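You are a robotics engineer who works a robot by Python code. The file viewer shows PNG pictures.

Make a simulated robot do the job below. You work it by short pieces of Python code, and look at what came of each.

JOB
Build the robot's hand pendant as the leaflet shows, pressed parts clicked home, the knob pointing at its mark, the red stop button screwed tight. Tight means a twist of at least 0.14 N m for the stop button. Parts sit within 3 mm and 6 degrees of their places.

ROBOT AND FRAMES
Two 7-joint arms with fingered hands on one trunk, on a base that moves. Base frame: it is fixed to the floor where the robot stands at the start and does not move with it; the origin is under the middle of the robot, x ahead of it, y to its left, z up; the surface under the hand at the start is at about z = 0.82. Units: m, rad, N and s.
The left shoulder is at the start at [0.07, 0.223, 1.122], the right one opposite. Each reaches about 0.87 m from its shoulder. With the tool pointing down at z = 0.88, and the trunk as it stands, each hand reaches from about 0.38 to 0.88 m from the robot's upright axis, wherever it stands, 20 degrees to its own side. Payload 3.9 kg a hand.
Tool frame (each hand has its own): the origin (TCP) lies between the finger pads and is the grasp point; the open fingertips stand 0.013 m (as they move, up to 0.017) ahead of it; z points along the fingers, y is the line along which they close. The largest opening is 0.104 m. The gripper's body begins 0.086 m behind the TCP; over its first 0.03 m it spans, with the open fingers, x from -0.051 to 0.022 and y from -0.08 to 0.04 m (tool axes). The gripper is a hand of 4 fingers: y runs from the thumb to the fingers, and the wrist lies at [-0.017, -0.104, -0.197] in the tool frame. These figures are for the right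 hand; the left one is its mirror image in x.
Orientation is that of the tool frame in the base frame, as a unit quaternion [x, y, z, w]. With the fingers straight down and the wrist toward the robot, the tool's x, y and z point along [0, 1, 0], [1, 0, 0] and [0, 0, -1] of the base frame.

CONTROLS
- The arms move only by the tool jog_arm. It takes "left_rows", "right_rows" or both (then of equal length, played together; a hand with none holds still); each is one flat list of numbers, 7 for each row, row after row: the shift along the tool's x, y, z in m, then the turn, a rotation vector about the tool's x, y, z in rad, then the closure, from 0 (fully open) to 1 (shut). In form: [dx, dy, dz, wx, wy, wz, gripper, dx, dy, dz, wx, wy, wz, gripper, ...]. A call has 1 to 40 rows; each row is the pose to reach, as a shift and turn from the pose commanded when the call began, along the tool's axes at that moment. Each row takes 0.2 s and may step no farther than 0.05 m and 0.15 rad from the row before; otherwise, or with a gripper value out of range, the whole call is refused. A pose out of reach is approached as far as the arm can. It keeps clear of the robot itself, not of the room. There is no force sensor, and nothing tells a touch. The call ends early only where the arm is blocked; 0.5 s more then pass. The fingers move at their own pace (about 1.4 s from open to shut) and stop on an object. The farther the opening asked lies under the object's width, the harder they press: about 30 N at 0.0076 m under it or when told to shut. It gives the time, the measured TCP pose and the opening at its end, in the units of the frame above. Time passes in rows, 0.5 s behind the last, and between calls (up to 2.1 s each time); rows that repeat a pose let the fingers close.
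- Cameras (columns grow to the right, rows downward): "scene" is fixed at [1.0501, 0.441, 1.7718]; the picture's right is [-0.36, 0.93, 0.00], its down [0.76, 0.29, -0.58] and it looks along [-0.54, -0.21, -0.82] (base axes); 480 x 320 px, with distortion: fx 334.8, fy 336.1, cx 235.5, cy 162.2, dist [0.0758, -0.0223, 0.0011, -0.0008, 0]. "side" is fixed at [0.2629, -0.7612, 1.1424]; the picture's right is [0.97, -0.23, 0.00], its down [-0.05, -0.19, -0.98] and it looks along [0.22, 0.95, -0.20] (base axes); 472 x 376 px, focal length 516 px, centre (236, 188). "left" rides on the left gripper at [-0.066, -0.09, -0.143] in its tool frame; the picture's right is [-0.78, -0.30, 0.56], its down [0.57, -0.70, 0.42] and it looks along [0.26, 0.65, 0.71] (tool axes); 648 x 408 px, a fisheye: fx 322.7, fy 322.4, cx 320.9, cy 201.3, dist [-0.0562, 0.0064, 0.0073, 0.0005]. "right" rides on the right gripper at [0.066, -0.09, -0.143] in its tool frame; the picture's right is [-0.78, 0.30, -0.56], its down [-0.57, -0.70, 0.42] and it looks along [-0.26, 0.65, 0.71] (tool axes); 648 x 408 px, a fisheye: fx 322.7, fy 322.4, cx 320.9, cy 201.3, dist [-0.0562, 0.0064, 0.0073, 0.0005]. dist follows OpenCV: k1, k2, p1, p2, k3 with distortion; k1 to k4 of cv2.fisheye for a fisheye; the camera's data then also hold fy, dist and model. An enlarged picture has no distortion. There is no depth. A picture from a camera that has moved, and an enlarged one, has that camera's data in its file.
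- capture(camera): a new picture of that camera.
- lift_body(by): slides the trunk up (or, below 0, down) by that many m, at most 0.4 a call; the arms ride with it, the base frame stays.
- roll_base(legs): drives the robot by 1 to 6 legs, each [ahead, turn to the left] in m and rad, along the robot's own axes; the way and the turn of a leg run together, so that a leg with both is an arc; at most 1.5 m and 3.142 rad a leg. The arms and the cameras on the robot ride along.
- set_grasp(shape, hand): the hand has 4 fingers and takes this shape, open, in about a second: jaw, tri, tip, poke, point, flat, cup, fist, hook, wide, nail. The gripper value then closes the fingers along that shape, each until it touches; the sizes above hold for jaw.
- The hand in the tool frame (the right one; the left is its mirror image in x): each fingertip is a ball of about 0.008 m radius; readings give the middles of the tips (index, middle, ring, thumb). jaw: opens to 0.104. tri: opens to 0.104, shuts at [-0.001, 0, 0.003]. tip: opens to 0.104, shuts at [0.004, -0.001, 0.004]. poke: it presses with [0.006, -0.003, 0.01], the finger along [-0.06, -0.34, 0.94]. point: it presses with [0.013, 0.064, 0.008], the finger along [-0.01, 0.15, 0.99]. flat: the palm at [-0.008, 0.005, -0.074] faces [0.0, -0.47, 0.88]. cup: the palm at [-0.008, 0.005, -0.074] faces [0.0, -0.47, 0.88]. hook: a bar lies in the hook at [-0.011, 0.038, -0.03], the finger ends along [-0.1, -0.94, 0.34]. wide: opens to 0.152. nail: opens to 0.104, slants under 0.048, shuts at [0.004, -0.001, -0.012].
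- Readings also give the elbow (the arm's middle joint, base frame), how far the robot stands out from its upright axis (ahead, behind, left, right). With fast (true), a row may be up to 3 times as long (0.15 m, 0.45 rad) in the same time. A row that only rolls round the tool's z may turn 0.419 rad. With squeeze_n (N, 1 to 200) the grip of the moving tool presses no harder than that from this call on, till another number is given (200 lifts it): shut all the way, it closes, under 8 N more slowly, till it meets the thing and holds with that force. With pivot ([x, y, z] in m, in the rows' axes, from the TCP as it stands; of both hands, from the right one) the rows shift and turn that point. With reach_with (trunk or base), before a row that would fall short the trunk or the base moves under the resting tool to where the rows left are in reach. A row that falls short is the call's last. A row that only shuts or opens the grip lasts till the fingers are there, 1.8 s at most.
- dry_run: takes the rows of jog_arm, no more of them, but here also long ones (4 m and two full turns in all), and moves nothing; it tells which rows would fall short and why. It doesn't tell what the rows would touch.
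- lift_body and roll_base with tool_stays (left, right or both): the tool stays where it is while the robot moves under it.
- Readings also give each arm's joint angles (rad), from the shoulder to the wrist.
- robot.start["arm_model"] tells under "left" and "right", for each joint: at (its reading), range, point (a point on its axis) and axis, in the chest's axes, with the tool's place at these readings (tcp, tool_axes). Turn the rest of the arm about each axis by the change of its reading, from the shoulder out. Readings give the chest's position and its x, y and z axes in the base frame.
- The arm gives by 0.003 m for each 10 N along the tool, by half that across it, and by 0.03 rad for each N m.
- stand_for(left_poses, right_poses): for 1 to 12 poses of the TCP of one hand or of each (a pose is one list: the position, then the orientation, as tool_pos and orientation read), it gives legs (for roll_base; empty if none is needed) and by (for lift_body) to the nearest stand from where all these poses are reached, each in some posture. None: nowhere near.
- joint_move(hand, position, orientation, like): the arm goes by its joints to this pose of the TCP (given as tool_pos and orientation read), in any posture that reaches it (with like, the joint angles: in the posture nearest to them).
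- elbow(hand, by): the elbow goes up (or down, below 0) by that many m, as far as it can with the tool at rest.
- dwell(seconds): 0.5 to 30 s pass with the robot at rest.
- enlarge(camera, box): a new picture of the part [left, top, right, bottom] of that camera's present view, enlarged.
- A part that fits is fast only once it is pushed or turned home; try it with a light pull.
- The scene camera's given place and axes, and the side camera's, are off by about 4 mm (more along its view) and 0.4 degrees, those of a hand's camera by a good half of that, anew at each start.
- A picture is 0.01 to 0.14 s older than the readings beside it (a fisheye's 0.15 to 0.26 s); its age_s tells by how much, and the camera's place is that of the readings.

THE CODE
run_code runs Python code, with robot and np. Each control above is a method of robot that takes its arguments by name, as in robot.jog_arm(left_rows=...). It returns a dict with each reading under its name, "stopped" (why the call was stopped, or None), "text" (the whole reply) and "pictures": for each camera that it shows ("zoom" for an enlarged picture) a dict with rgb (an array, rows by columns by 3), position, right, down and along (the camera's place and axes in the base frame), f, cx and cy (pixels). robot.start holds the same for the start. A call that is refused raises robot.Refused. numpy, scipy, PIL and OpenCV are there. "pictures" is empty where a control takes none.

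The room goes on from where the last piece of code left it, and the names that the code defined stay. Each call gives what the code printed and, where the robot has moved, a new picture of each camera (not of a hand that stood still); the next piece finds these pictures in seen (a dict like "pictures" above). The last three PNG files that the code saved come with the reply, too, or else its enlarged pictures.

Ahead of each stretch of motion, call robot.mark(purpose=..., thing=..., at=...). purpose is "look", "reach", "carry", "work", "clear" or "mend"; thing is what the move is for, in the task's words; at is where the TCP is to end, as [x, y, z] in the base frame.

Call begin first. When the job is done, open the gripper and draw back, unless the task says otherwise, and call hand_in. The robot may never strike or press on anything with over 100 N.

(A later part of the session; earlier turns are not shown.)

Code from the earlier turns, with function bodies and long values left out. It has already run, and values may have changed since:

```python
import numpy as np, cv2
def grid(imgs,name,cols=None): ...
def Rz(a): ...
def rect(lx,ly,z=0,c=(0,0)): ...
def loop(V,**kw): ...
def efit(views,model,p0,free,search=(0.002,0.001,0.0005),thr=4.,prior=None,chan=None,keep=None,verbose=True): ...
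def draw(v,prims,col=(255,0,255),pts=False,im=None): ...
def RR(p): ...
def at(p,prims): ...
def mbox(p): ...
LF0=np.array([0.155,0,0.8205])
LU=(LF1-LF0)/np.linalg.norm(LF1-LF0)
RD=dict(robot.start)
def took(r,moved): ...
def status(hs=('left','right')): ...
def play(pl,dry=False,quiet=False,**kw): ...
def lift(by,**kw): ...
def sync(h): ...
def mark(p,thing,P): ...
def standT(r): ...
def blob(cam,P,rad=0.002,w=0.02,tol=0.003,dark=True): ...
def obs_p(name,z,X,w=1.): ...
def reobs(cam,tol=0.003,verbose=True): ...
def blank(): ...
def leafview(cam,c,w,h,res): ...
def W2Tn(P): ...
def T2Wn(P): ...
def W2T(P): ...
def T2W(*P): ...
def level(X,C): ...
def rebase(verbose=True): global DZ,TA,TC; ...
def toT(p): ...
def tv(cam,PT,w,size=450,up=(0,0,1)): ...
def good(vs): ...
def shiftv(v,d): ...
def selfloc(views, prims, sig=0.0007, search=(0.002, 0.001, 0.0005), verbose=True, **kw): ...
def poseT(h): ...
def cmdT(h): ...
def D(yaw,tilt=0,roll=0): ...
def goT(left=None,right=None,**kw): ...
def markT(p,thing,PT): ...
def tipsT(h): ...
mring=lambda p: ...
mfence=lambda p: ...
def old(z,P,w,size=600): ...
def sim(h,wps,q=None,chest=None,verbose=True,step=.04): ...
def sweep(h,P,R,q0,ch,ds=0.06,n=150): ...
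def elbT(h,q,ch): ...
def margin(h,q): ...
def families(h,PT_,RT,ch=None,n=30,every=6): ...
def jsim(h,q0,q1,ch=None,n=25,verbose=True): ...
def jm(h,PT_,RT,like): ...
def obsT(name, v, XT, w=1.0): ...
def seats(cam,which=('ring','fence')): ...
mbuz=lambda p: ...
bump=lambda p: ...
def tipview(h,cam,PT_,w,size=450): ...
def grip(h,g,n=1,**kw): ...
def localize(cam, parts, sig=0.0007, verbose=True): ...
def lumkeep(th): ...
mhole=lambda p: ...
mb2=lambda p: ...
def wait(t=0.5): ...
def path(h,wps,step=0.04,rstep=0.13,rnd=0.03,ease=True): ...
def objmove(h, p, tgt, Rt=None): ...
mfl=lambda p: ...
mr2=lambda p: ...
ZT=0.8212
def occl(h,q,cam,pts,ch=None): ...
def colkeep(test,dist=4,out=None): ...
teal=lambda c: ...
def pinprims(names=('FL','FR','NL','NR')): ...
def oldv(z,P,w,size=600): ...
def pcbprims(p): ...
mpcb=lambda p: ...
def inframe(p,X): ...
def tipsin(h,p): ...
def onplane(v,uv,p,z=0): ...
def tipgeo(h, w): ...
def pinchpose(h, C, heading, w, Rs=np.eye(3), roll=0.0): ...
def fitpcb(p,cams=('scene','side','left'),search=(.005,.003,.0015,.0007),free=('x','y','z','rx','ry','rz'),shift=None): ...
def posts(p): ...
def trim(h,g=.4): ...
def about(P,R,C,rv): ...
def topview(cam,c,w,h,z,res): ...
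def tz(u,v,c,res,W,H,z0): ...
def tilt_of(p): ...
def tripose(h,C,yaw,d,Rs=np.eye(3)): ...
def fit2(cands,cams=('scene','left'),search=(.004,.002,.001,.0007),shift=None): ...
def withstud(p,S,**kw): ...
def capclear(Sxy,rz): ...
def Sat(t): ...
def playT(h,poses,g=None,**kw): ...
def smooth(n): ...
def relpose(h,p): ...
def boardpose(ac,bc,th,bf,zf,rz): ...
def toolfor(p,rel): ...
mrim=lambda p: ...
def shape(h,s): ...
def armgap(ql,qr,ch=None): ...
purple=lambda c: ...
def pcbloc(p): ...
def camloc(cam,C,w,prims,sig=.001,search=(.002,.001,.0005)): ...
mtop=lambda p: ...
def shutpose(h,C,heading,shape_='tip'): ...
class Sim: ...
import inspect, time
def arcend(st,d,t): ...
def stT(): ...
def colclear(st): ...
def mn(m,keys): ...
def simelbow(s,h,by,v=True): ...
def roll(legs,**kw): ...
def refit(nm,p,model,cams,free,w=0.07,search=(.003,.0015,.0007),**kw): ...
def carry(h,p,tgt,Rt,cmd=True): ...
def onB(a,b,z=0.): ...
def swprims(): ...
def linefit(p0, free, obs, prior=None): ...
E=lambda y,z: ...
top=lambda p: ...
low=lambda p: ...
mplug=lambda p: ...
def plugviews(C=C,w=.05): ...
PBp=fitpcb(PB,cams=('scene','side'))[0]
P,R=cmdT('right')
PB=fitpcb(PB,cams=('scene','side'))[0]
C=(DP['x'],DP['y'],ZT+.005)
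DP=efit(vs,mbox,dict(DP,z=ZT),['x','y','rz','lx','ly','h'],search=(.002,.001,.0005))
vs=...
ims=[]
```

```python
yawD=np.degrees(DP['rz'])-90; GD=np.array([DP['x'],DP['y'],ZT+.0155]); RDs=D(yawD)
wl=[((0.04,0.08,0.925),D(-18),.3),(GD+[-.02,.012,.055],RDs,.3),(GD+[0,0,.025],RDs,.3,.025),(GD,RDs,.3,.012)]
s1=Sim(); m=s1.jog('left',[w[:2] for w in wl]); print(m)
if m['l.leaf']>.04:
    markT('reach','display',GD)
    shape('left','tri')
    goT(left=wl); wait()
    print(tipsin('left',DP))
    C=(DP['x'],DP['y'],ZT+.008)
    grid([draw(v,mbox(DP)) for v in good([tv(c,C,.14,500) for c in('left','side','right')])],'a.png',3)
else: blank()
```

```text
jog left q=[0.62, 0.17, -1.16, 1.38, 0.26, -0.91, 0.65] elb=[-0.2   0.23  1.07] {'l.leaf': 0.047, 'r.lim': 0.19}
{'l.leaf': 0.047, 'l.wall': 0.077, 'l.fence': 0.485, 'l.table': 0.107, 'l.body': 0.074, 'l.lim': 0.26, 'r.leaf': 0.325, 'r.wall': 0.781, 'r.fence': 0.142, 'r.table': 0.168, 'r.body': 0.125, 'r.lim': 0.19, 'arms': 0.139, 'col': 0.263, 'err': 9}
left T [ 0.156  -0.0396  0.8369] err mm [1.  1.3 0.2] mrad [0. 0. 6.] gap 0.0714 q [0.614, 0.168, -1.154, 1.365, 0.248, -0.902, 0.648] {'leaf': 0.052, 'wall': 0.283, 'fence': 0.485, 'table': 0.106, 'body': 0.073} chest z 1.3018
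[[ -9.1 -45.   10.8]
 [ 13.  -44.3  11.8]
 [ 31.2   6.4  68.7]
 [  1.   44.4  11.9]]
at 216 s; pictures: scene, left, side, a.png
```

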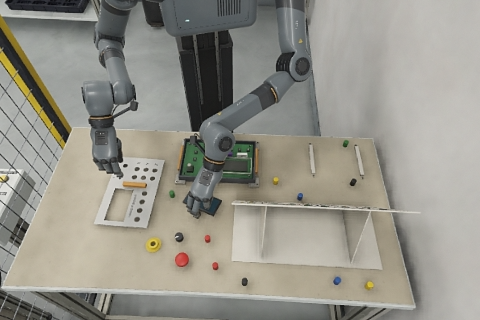

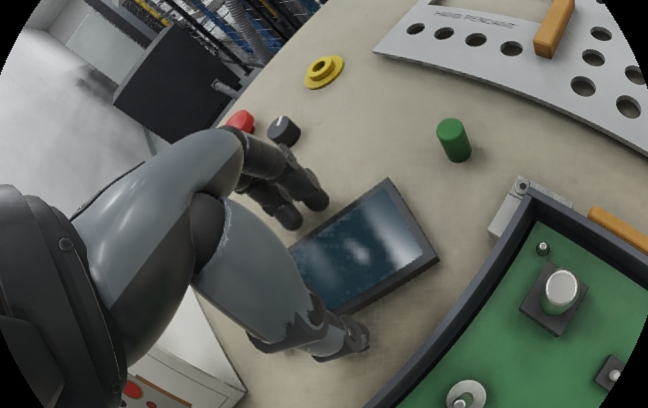

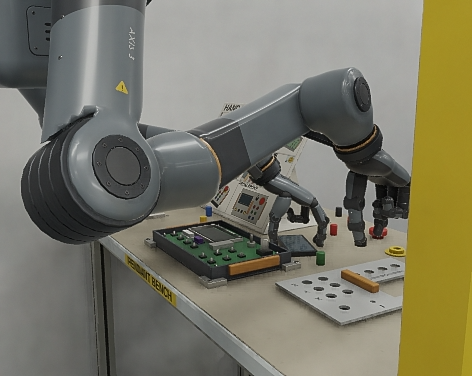

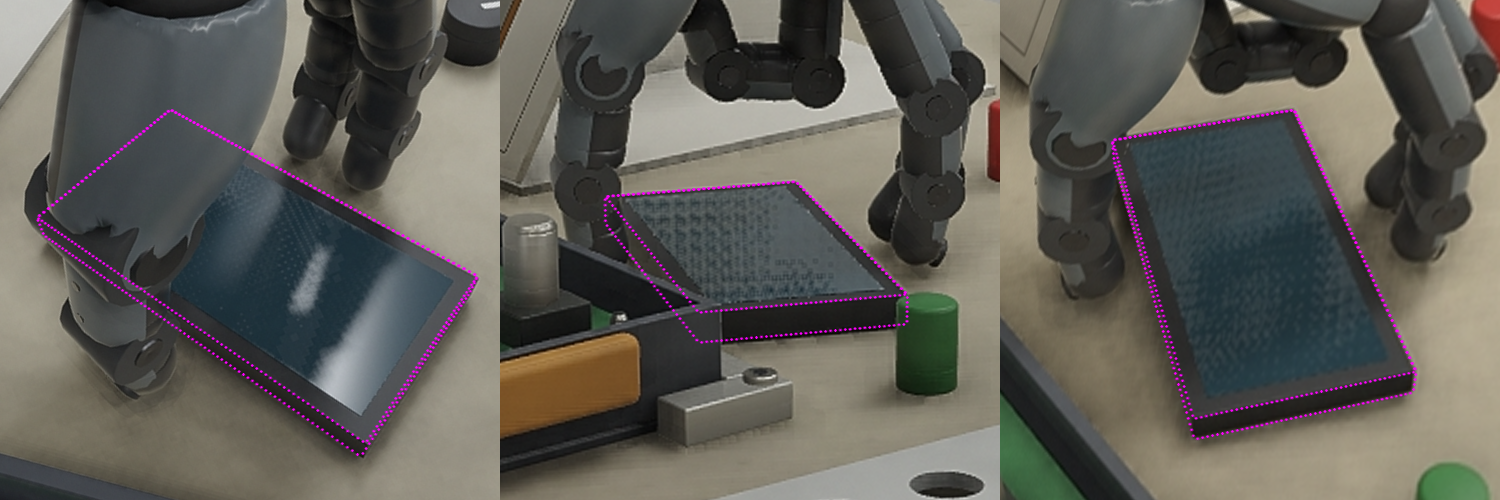

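```python
P,R=cmdT('left'); P1=P-.0012*RR(DP)[:,0]+[0,0,-.0022]
playT('left',[(P1,R)],g=[.36],quiet=True)
grip('left',1.0,squeeze_n=5)
print(tipsin('left',DP))
playT('left',[(P1+[0,0,-.0015],R)],g=[1.],quiet=True); wait()
print(tipsin('left',DP),RD['left_finger_gap']); status(('left',))
grid([draw(v,mbox(DP)) for v in good([tv(c,C,.12,500) for c in('left','side','right')])],'a.png',3)
```

```text
left gap 0.0554 [[-9.4, 34.1, 3.9], [10.8, 34.9, 4.3], [30.6, -7.5, -53.4], [-0.3, -37.8, 3.4]]
[[ -9.4 -34.6   9.8]
 [ 10.8 -35.3   9.4]
 [ 30.3   7.2  67.1]
 [ -0.8  37.3  10.3]]
[[ -9.6 -33.8  10. ]
 [ 10.7 -34.3  10.4]
 [ 29.4   6.1  75. ]
 [ -0.6  36.6  10.4]] 0.0536
left T [ 0.1551 -0.0413  0.8351] err mm [0.6 0.7 2.1] mrad [-0. -4.  6.] gap 0.0536 q [0.611, 0.162, -1.155, 1.358, 0.239, -0.897, 0.653] {'leaf': 0.054, 'wall': 0.285, 'fence': 0.483, 'table': 0.104, 'body': 0.071} chest z 1.3018
at 219 s; pictures: scene, left, side, a.png
```

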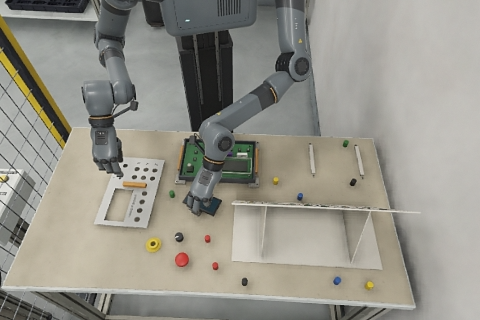

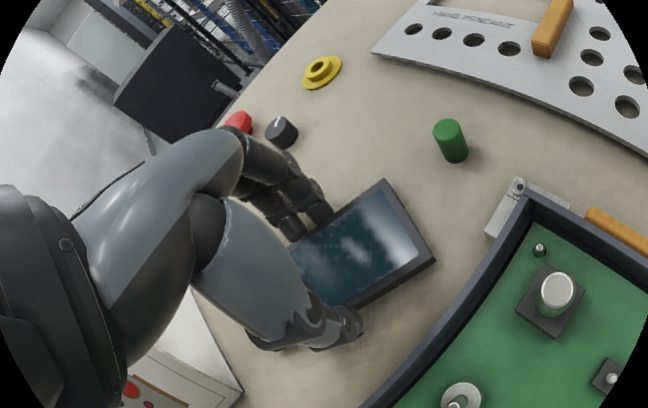

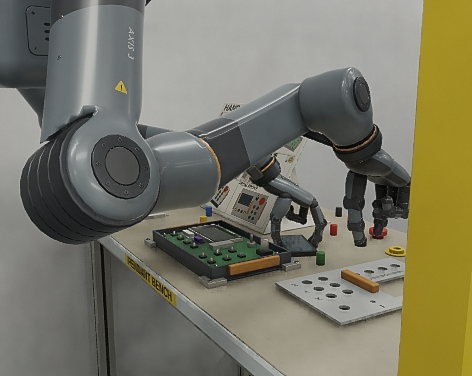

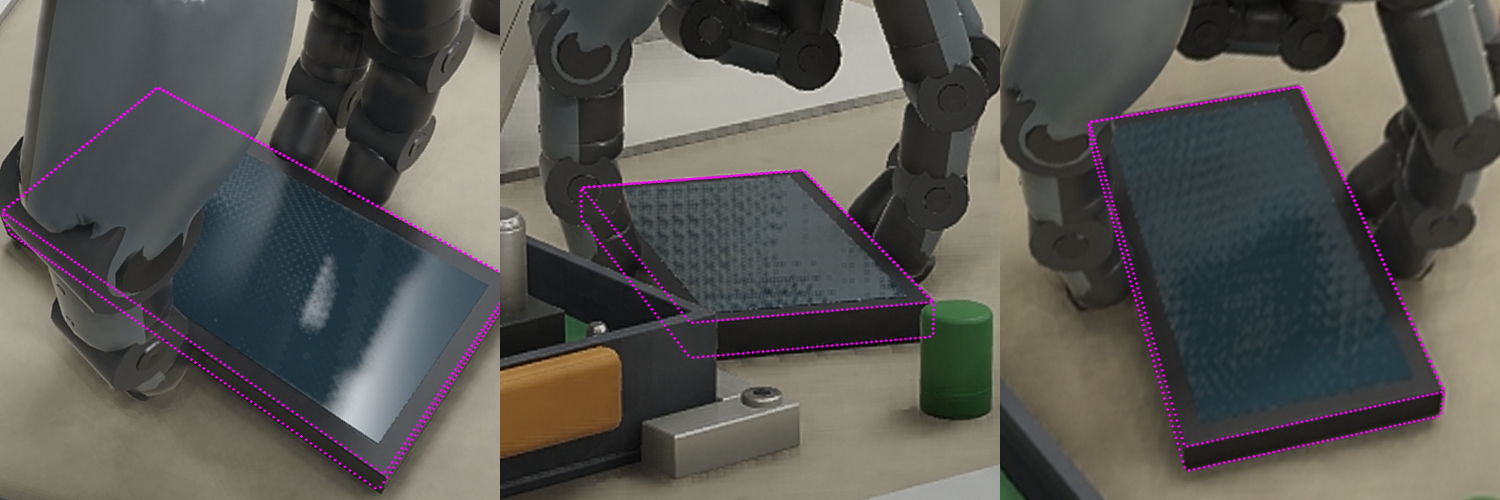

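```python
FR=onB(.024,.055)
markT('carry','display',FR+[0,0,.019])
P,R=cmdT('left')
goT(left=[(P+[0,0,.005],R,None,.002),(P+[0,0,.014],R,None,.004)]); wait()
print(tipsin('left',DP),RD['left_finger_gap'])
C=(DP['x'],DP['y'],ZT+.018)
vs=good([tv(c,C,.14,500) for c in('left','side','right','scene')])
Dh=efit(vs[1:],mbox,dict(DP,z=ZT+.011,rx=0,ry=0),['x','y','z','rx','ry','rz'],search=(.003,.0015,.0007))
grid([draw(v,mbox(Dh)) for v in vs],'a.png',2)
```

```text
left T [ 0.1542 -0.0415  0.8467] err mm [-0.3  0.4 -0.3] mrad [ 2. -4.  6.] gap 0.0531 q [0.616, 0.173, -1.145, 1.398, 0.25, -0.932, 0.648] {'leaf': 0.056, 'wall': 0.281, 'fence': 0.483, 'table': 0.116, 'body': 0.074} chest z 1.3017
[[-10.7 -33.4  21.5]
 [ 10.2 -33.6  21.7]
 [ 28.2   5.8  88.4]
 [ -1.1  37.4  21.9]] 0.0531
{'x': 0.1551, 'y': -0.0408, 'z': 0.8326, 'rx': -0.0093, 'ry': 0.0117, 'rz': 1.1721} ['side n=277 med=0.13', 'right n=394 med=0.15', 'scene n=355 med=0.09']
at 221 s; pictures: scene, left, side, a.png
```

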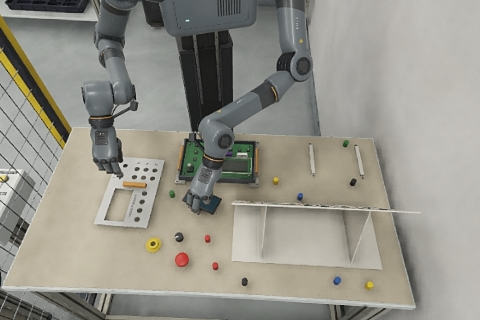

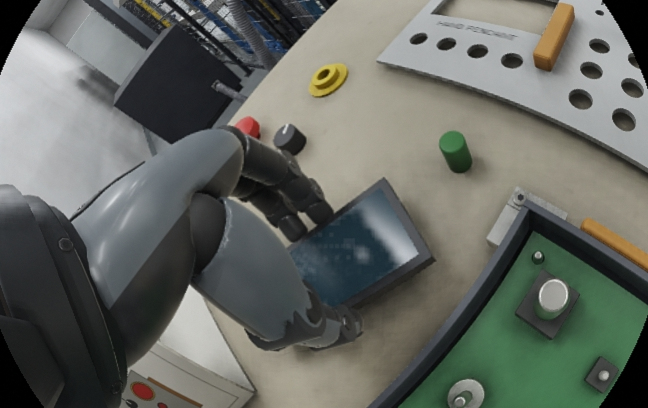

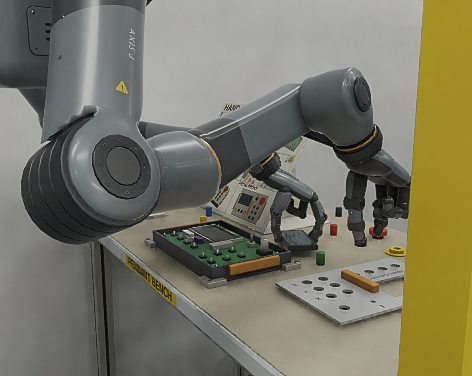

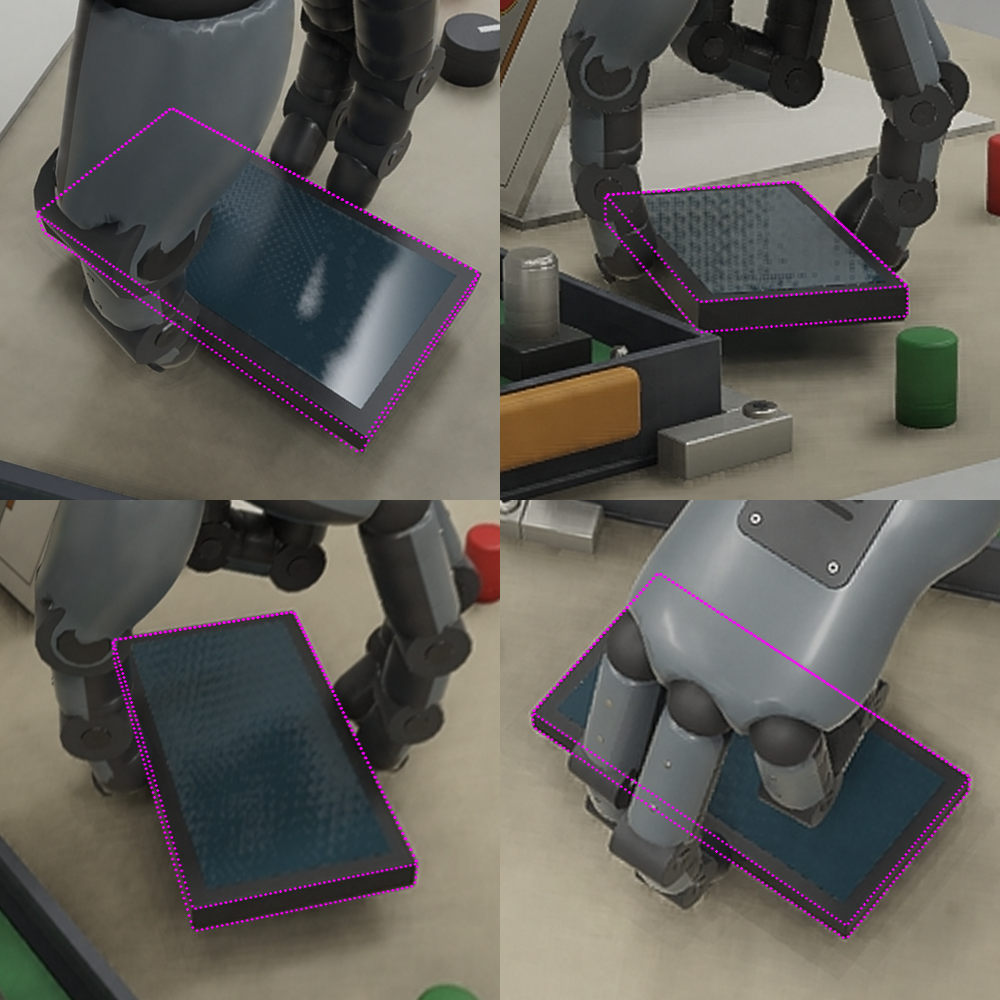

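```python
Rt=Rz(np.pi/2+PB['rz']); tg=FR+[0,0,.012]
Pq,Rq=carry('left',Dh,tg,Rt,cmd=False); P,R=cmdT('left')
wl=[(P+[-.003,0,.046],R,None,.015),(Pq+[0.004,-.003,.026],Rq,None,.025),(Pq,Rq,None,.008)]
s1=Sim(); m=s1.jog('left',[w[:2] for w in wl])
goT(left=wl); wait()
def dispfit(p,search=(.003,.0015,.0007),cams=('side','scene','left'),shift=None):
    C=(p['x'],p['y'],p['z']+.005)
    sl,_=camloc('left',onB(0,.0),.2,mpcb(PB)) if shift is None else (shift,0)
    vs=[tv(c,C,.14,600) for c in cams]; vs=[shiftv(v,sl) if v['cam']=='left' else v for v in good(vs)]
    q=efit(vs,mbox,p,['x','y','z','rx','ry','rz'],search=search)
    grid([draw(v,mpcb(PB),(0,255,255),im=draw(v,mbox(q))) for v in vs],'a.png',3); return q,vs
Dh,vs=dispfit(dict(DP,x=tg[0],y=tg[1],z=tg[2],rx=0,ry=0,rz=np.pi/2+PB['rz']))
print(FR,np.pi/2+PB['rz'])
```

```text
jog left q=[0.22, 0.48, -1.13, 1.98, -0.16, -1.24, 1.01] elb=[-0.34  0.3   1.04] {'l.leaf': 0.05, 'r.lim': 0.19}
left T [0.0243 0.052  0.8669] err mm [ 0.6 -0.6 -0.1] mrad [0. 5. 1.] gap 0.0539 q [0.223, 0.487, -1.127, 1.976, -0.152, -1.25, 1.019] {'leaf': 0.101, 'wall': 0.212, 'fence': 0.531, 'table': 0.127, 'body': 0.077} chest z 1.301
{'x': -0.0005, 'y': -0.0008, 'z': -0.0004} ['left n=820 med=0.13']
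shift [0.53 0.83 0.38] tool [ 0.83  0.54 -0.37]
{'x': 0.024, 'y': 0.054, 'z': 0.8533, 'rx': 0.0143, 'ry': 0.003, 'rz': 1.5707} ['side n=384 med=0.24', 'scene n=509 med=0.14', 'left n=369 med=0.14']
[0.0243 0.0537 0.8411] 1.5696615059224721
at 225 s; pictures: scene, left, side, a.png
```

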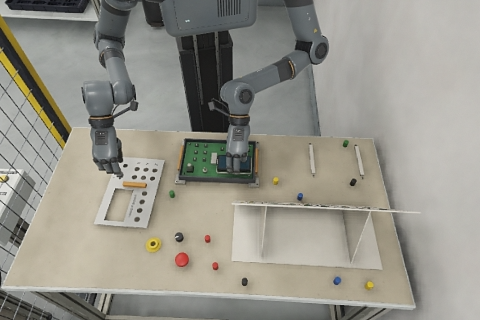

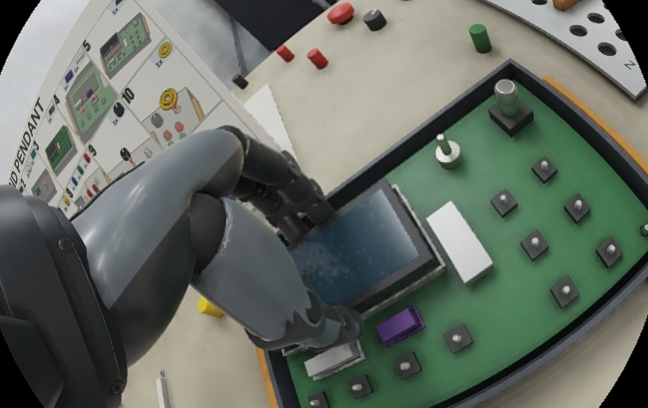

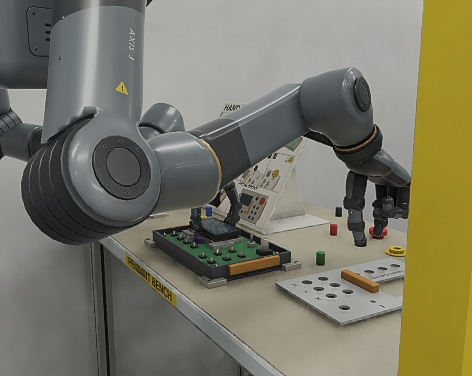

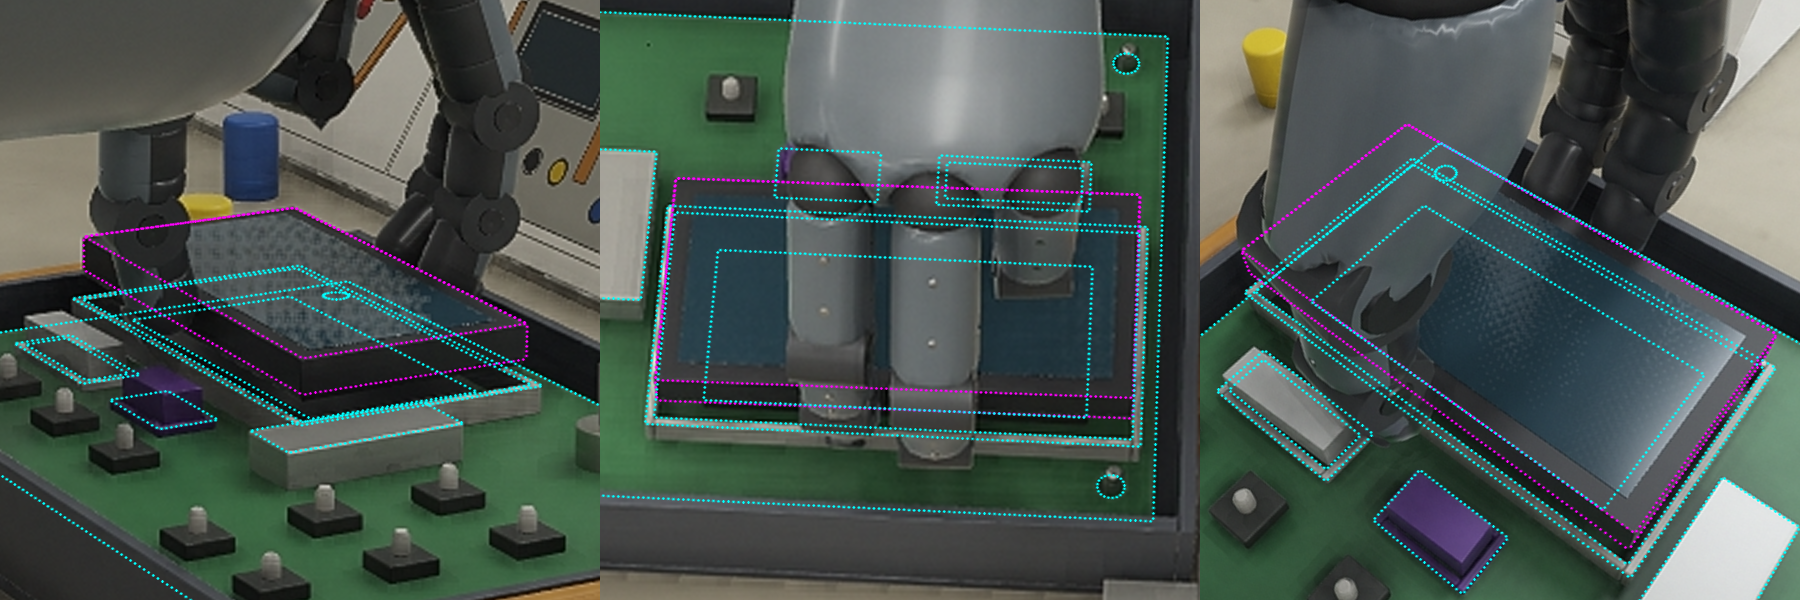

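```python
Pq,Rq=carry('left',dict(Dh,rx=.010,ry=.002),FR+[0,0,.0085],Rt)
goT(left=[(Pq,Rq,None,.002),(Pq+[0,0,-.004],Rq,None,.0015)]); wait()
Dh,vs=dispfit(dict(DP,x=FR[0],y=FR[1],z=FR[2]+.005,rx=0,ry=0,rz=np.pi/2+PB['rz']),search=(.0015,.0007))
print(tipsin('left',Dh)); PBp=fitpcb(PB,cams=('scene','side'))[0]
grid([draw(v,mbox(Dh)) for v in vs]+[v['rgb'] for v in vs],'a.png',3)
```

```text
left T [0.0234 0.0522 0.8592] err mm [-0.5 -0.2 -0.1] mrad [3. 6. 4.] gap 0.0539 q [0.216, 0.487, -1.127, 1.958, -0.157, -1.223, 1.026] {'leaf': 0.098, 'wall': 0.212, 'fence': 0.532, 'table': 0.12, 'body': 0.08} chest z 1.301
{'x': -0.0001, 'y': -0.0005, 'z': 0.0012} ['left n=768 med=0.10']
shift [ 0.07  0.46 -1.21] tool [0.45 0.07 1.21]
{'x': 0.0244, 'y': 0.0542, 'z': 0.846, 'rx': 0.0013, 'ry': -0.0063, 'rz': 1.5708} ['side n=406 med=0.12', 'scene n=432 med=0.42', 'left n=398 med=0.30']
[[-11.7 -32.    9.6]
 [  9.1 -33.1   9.5]
 [ 26.8   6.1  76.4]
 [ -1.7  38.6  10. ]]
{'x': -0.0002, 'y': -0.0013, 'z': 0.8409, 'rx': 0.0017, 'ry': 0.004, 'rz': -0.0015} ['scene n=704 med=0.12', 'scene n=910 med=0.14', 'side n=597 med=0.25']
at 227 s; pictures: scene, left, side, a.png
```

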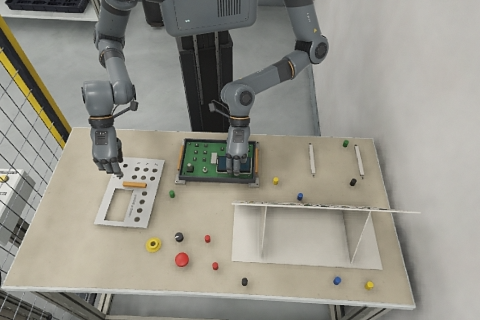

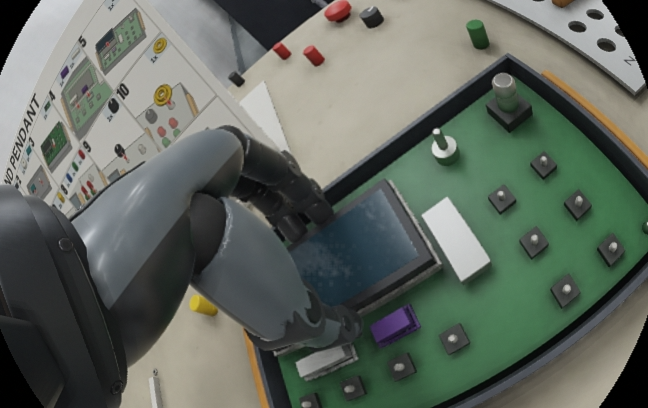

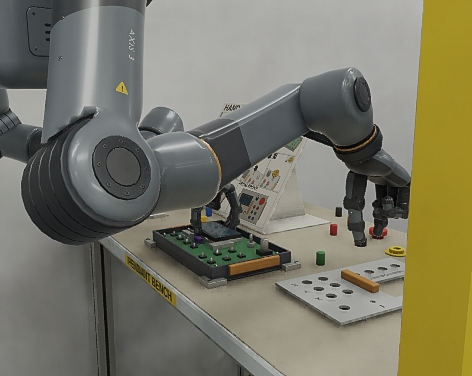

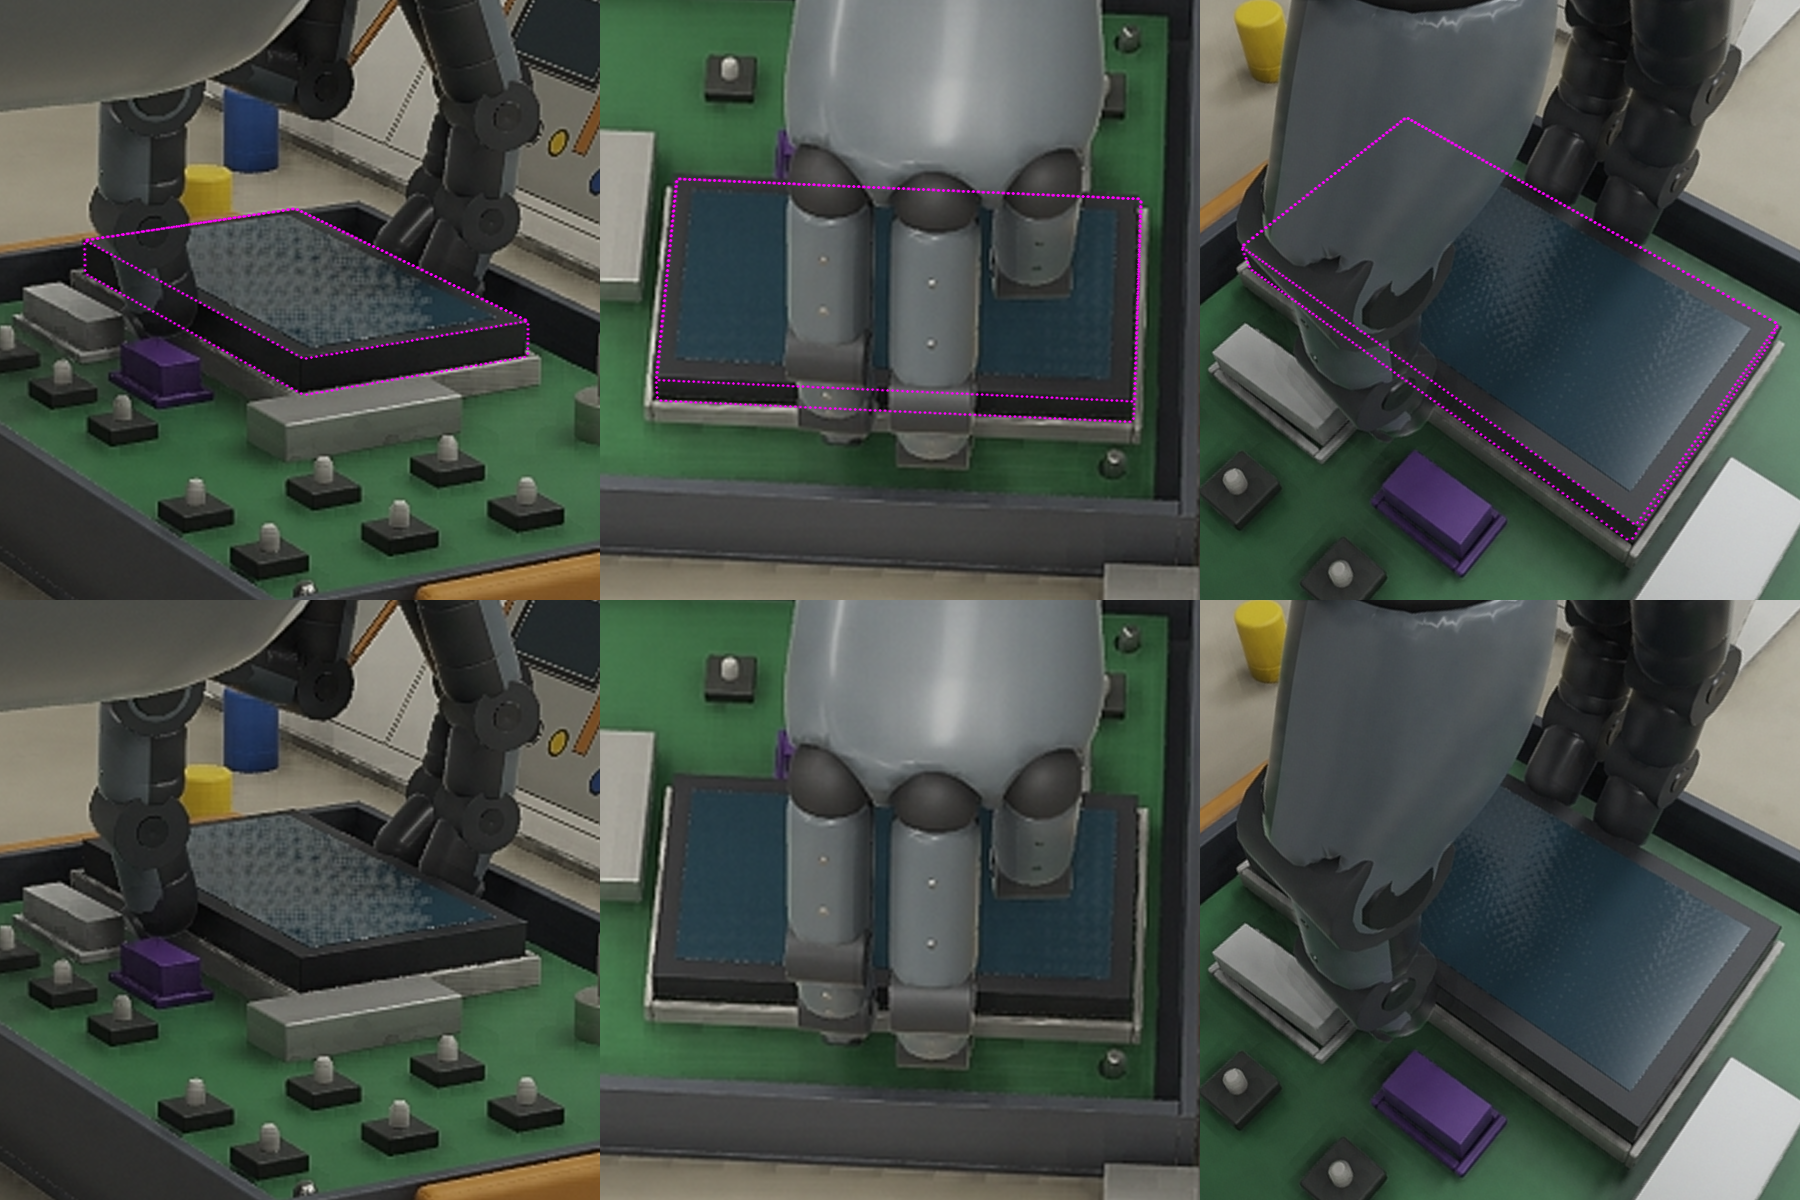

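```python
P,R=cmdT('left'); Rd=D(0)
Ppd=np.array([FR[0],FR[1],FR[2]+.0138+.0125])
markT('work','display',Ppd)
playT('left',[(P,R),(P,R),(P+[0,0,.005],R),(P+[0,0,.011],R),(Ppd+[0,0,.006],Rd),(Ppd+[0,0,.006],Rd),(Ppd+[0,0,.006],Rd)],g=[.375,.375,.375,.375,.375,.68,.68],squeeze_n=10); wait()
print(RD['left_fingertips'])
D0,vs=dispfit(dict(Dh,x=FR[0],y=FR[1]),search=(.0015,.0007))
print('bottom above board',(D0['z']-FR[2])*1e3)
S0d=tv('side',onB(.024,.0,.01),.08,600)
grid([draw(v,mbox(D0)) for v in vs]+[S0d['rgb']],'a.png',2)
```

```text
left T [0.0254 0.0532 0.8724] err mm [ 1.1 -0.6 -1. ] mrad [-4. -1.  6.] gap 0.0325 q [0.223, 0.49, -1.108, 1.997, -0.122, -1.255, 1.005] {'leaf': 0.103, 'wall': 0.211, 'fence': 0.534, 'table': 0.136, 'body': 0.077} chest z 1.301
[[-0.0095, 0.0245, 0.0043], [0.0112, 0.0234, 0.0047], [0.0297, -0.0071, -0.0535], [-0.0003, -0.0261, 0.0026]]
{'x': -0.0008, 'y': -0.0006, 'z': 0.0002} ['left n=878 med=0.10']
shift [ 0.81  0.6  -0.24] tool [0.59 0.81 0.24]
{'x': 0.0242, 'y': 0.0541, 'z': 0.8462, 'rx': 0.0025, 'ry': -0.0029, 'rz': 1.5773} ['side n=459 med=0.11', 'scene n=470 med=0.30', 'left n=480 med=0.17']
bottom above board 5.145984251782032
at 231 s; pictures: scene, left, side, a.png
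```

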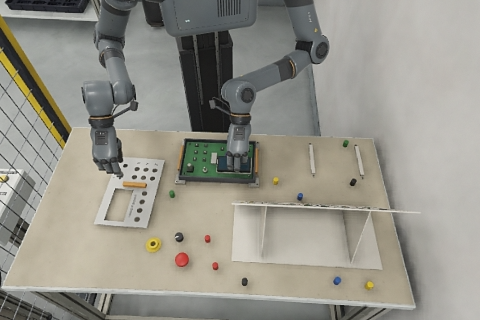

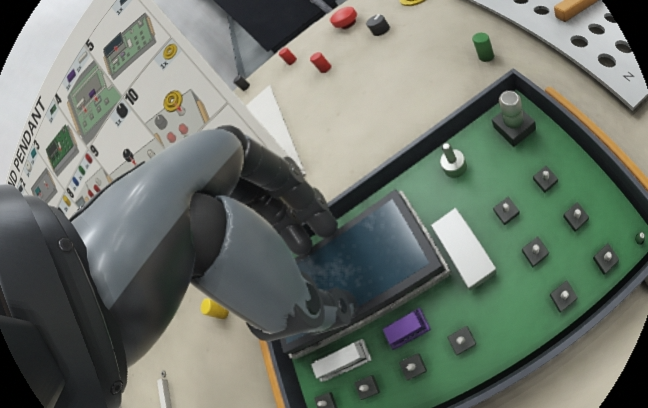

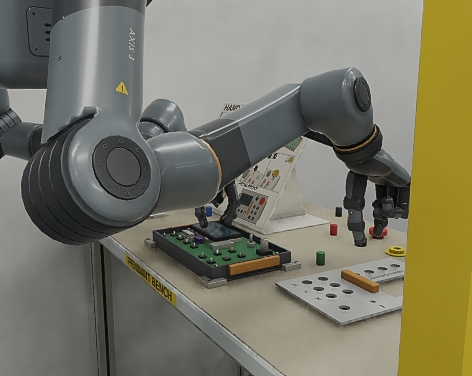

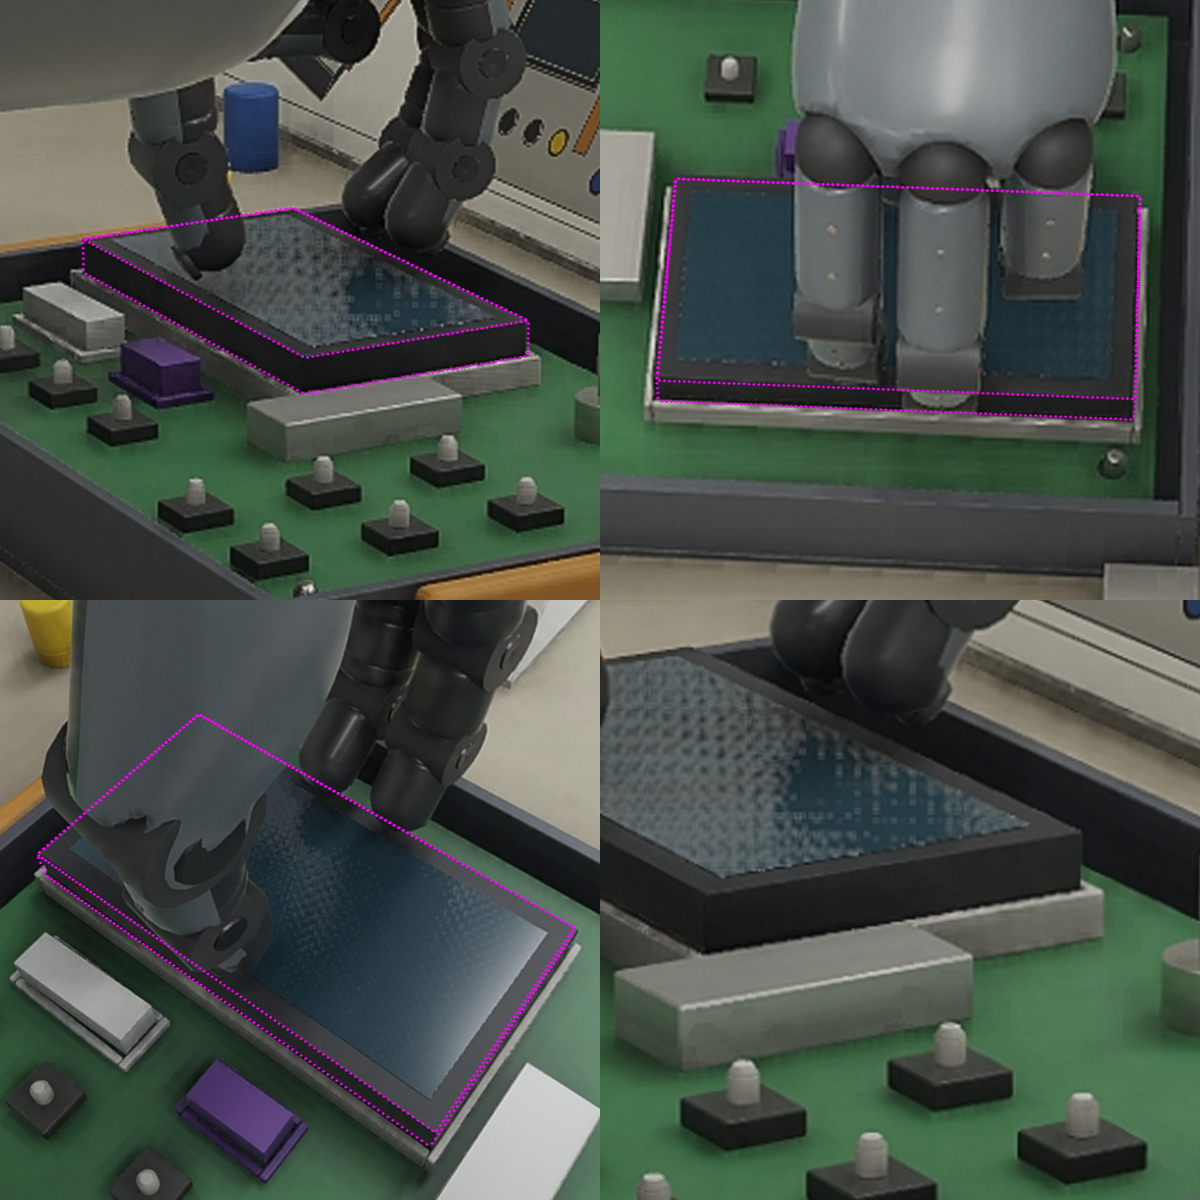

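```python
playT('left',[(Ppd+[0,0,z],Rd) for z in(.005,.003,0,-.003,-.006,-.008,-.008)],g=[.76]*7,squeeze_n=15)
print(RD['left_fingertips'])
D1,vs=dispfit(dict(D0,z=D0['z']-.0008),search=(.0015,.0007))
print('bottom above board',(D1['z']-FR[2])*1e3)
S1d=tv('side',onB(.024,.0,.01),.08,600)
grid([draw(v,mbox(D1)) for v in vs[:2]]+[S0d['rgb'],S1d['rgb']],'a.png',2)
```

```text
left T [0.0269 0.053  0.8694] err mm [ 2.7 -0.7 10. ] mrad [-7. -8.  5.] gap 0.0245 q [0.234, 0.496, -1.119, 1.976, -0.124, -1.229, 1.025] {'leaf': 0.098, 'wall': 0.209, 'fence': 0.534, 'table': 0.128, 'body': 0.081} chest z 1.3005
[[-0.0079, 0.0184, 0.0042], [0.0111, 0.0206, 0.0032], [0.0298, -0.0066, -0.0543], [0.0005, -0.0174, 0.0018]]
{'x': -0.0004, 'y': 0.0006, 'z': -0.0002} ['left n=881 med=0.11']
shift [ 0.36 -0.58  0.22] tool [-0.58  0.35 -0.22]
{'x': 0.024, 'y': 0.054, 'z': 0.8458, 'rx': -0.0053, 'ry': 0.0072, 'rz': 1.5734} ['side n=354 med=0.25', 'scene n=503 med=0.18', 'left n=394 med=0.09']
bottom above board 4.770693933781045
at 233 s; pictures: scene, left, side, a.png
```

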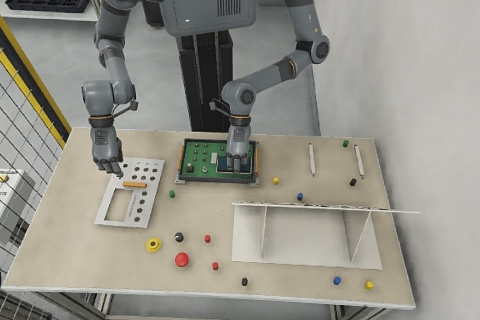

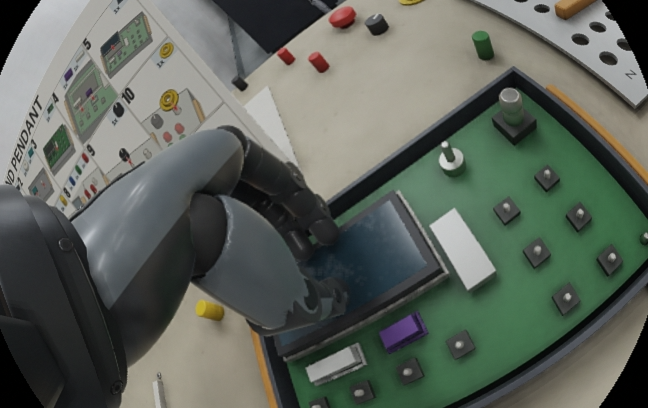

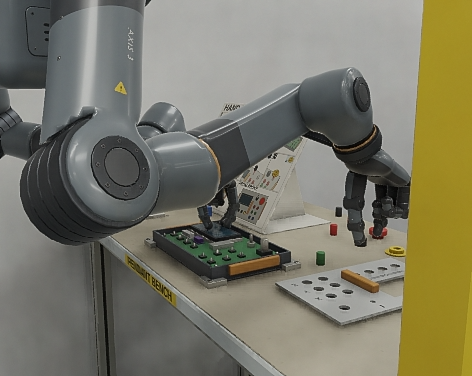

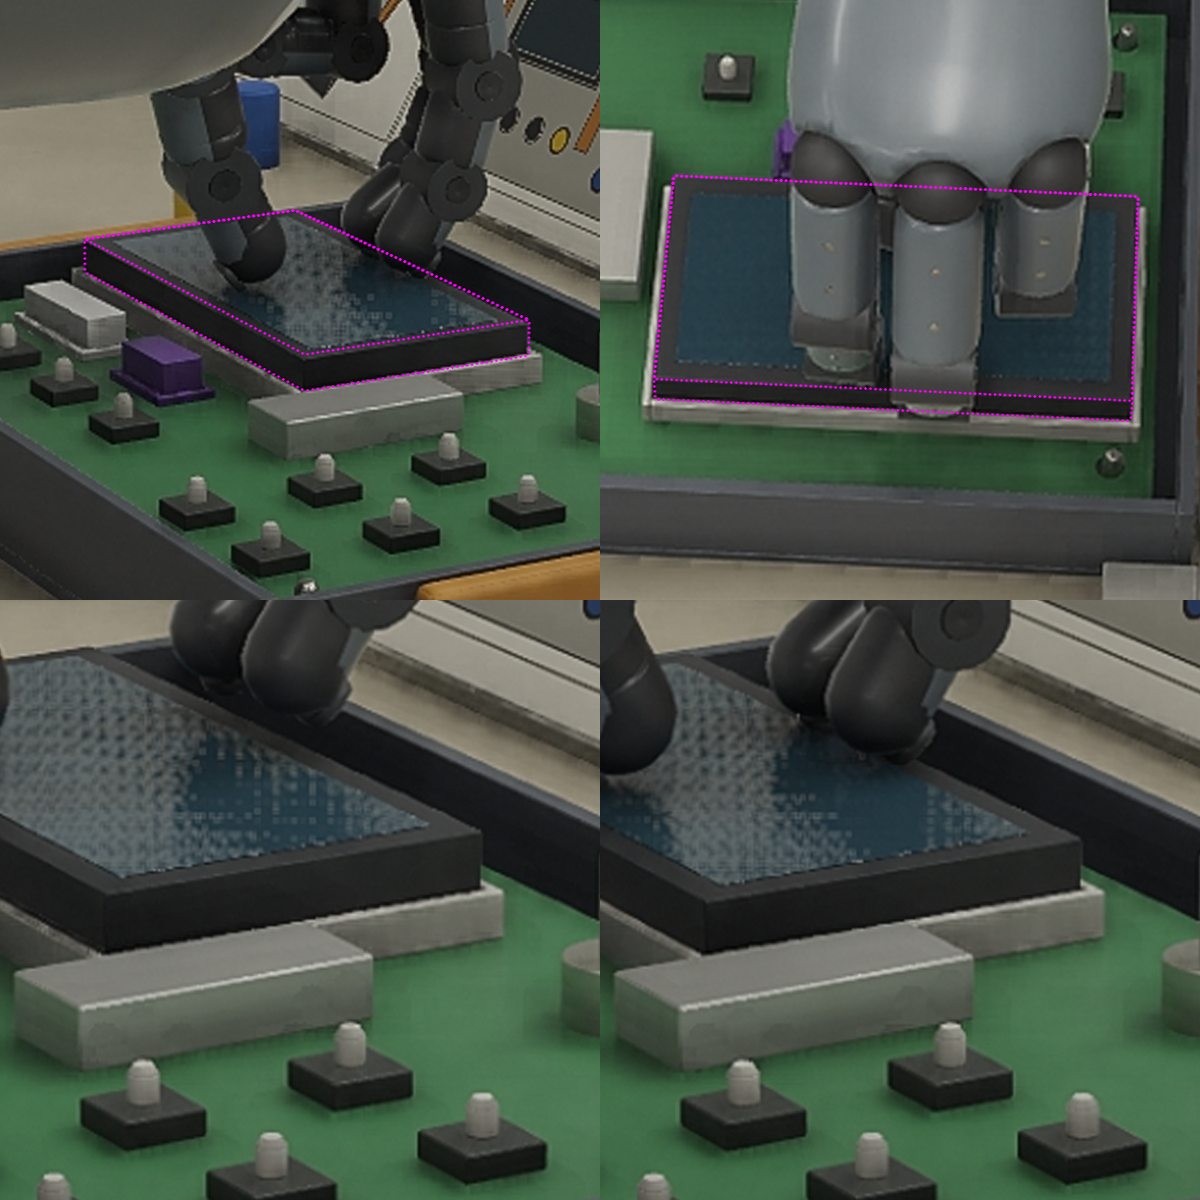

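```python
Pg=np.array([FR[0]-.001,FR[1],FR[2]+.0138+.0052])
markT('work','display',Pg)
playT('left',[(Ppd+[0,0,z],Rd) for z in(-.003,.003,.007,.007,.007)]+[(Pg+[0,0,z],Rd) for z in(.009,.004,0)],g=[.76,.76,.385,.385,.385,.385,.385,.385],quiet=True)
grip('left',1.0,squeeze_n=4); wait()
mdt=lambda p: at(p,[loop(rect(.110,.058,.010))])
def dtop(p):
    vs=[tv(c,(p['x'],p['y'],p['z']+.01),.14,600) for c in('side','scene')]
    q=efit(vs,mdt,p,['x','y','z','rx','ry','rz'],search=(.001,.0005)); return q,vs
D2,vs=dtop(dict(D0,z=FR[2]+.0038,rx=0,ry=0)); print('top above board',(D2['z']+.01-FR[2])*1e3); print(tipsin('left',D2))
A_=[tv('side',onB(.024,.0,.01),.08,500),tv('side',onB(0,.09,.01),.08,500)]
P,R=cmdT('left'); goT(left=[(P+[0,0,.0035],R,None,.0012)]); wait()
B_=[tv('side',onB(.024,.0,.01),.08,500),tv('side',onB(0,.09,.01),.08,500)]
D3,vs3=dtop(dict(D2,z=D2['z']+.0007)); print(tipsin('left',D2))
grid([A_[0]['rgb'],A_[1]['rgb'],draw(vs[0],mdt(D2))[50:550,50:550],B_[0]['rgb'],B_[1]['rgb'],draw(vs3[0],mdt(D3))[50:550,50:550]],'a.png',3)
```

```text
left gap 0.0549 [[-9.8, 33.0, 3.7], [10.9, 32.8, 4.5], [29.9, -7.4, -58.9], [-0.2, -38.0, 3.0]]
{'x': 0.0231, 'y': 0.0537, 'z': 0.8453, 'rx': 0.0011, 'ry': 0.0014, 'rz': 1.5723} ['side n=198 med=0.08', 'scene n=268 med=0.12']
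top above board 14.202048243145304
[[ -9.4 -34.   11.7]
 [ 11.2 -33.7  10.8]
 [ 30.7   5.1  76.5]
 [ -0.3  37.   12.3]]
left T [0.0238 0.054  0.8629] err mm [ 0.5  0.3 -0.7] mrad [-6.  1.  7.] gap 0.055 q [0.222, 0.496, -1.121, 1.972, -0.133, -1.229, 1.023] {'leaf': 0.098, 'wall': 0.209, 'fence': 0.535, 'table': 0.125, 'body': 0.08} chest z 1.3016
{'x': 0.0224, 'y': 0.0539, 'z': 0.8464, 'rx': -0.0049, 'ry': 0.0041, 'rz': 1.5847} ['side n=130 med=0.16', 'scene n=254 med=0.14']
[[ -9.4 -33.8  13.9]
 [ 11.3 -33.4  13. ]
 [ 30.8   5.4  78.7]
 [ -0.2  37.3  14.5]]
at 238 s; pictures: scene, left, side, a.png
```

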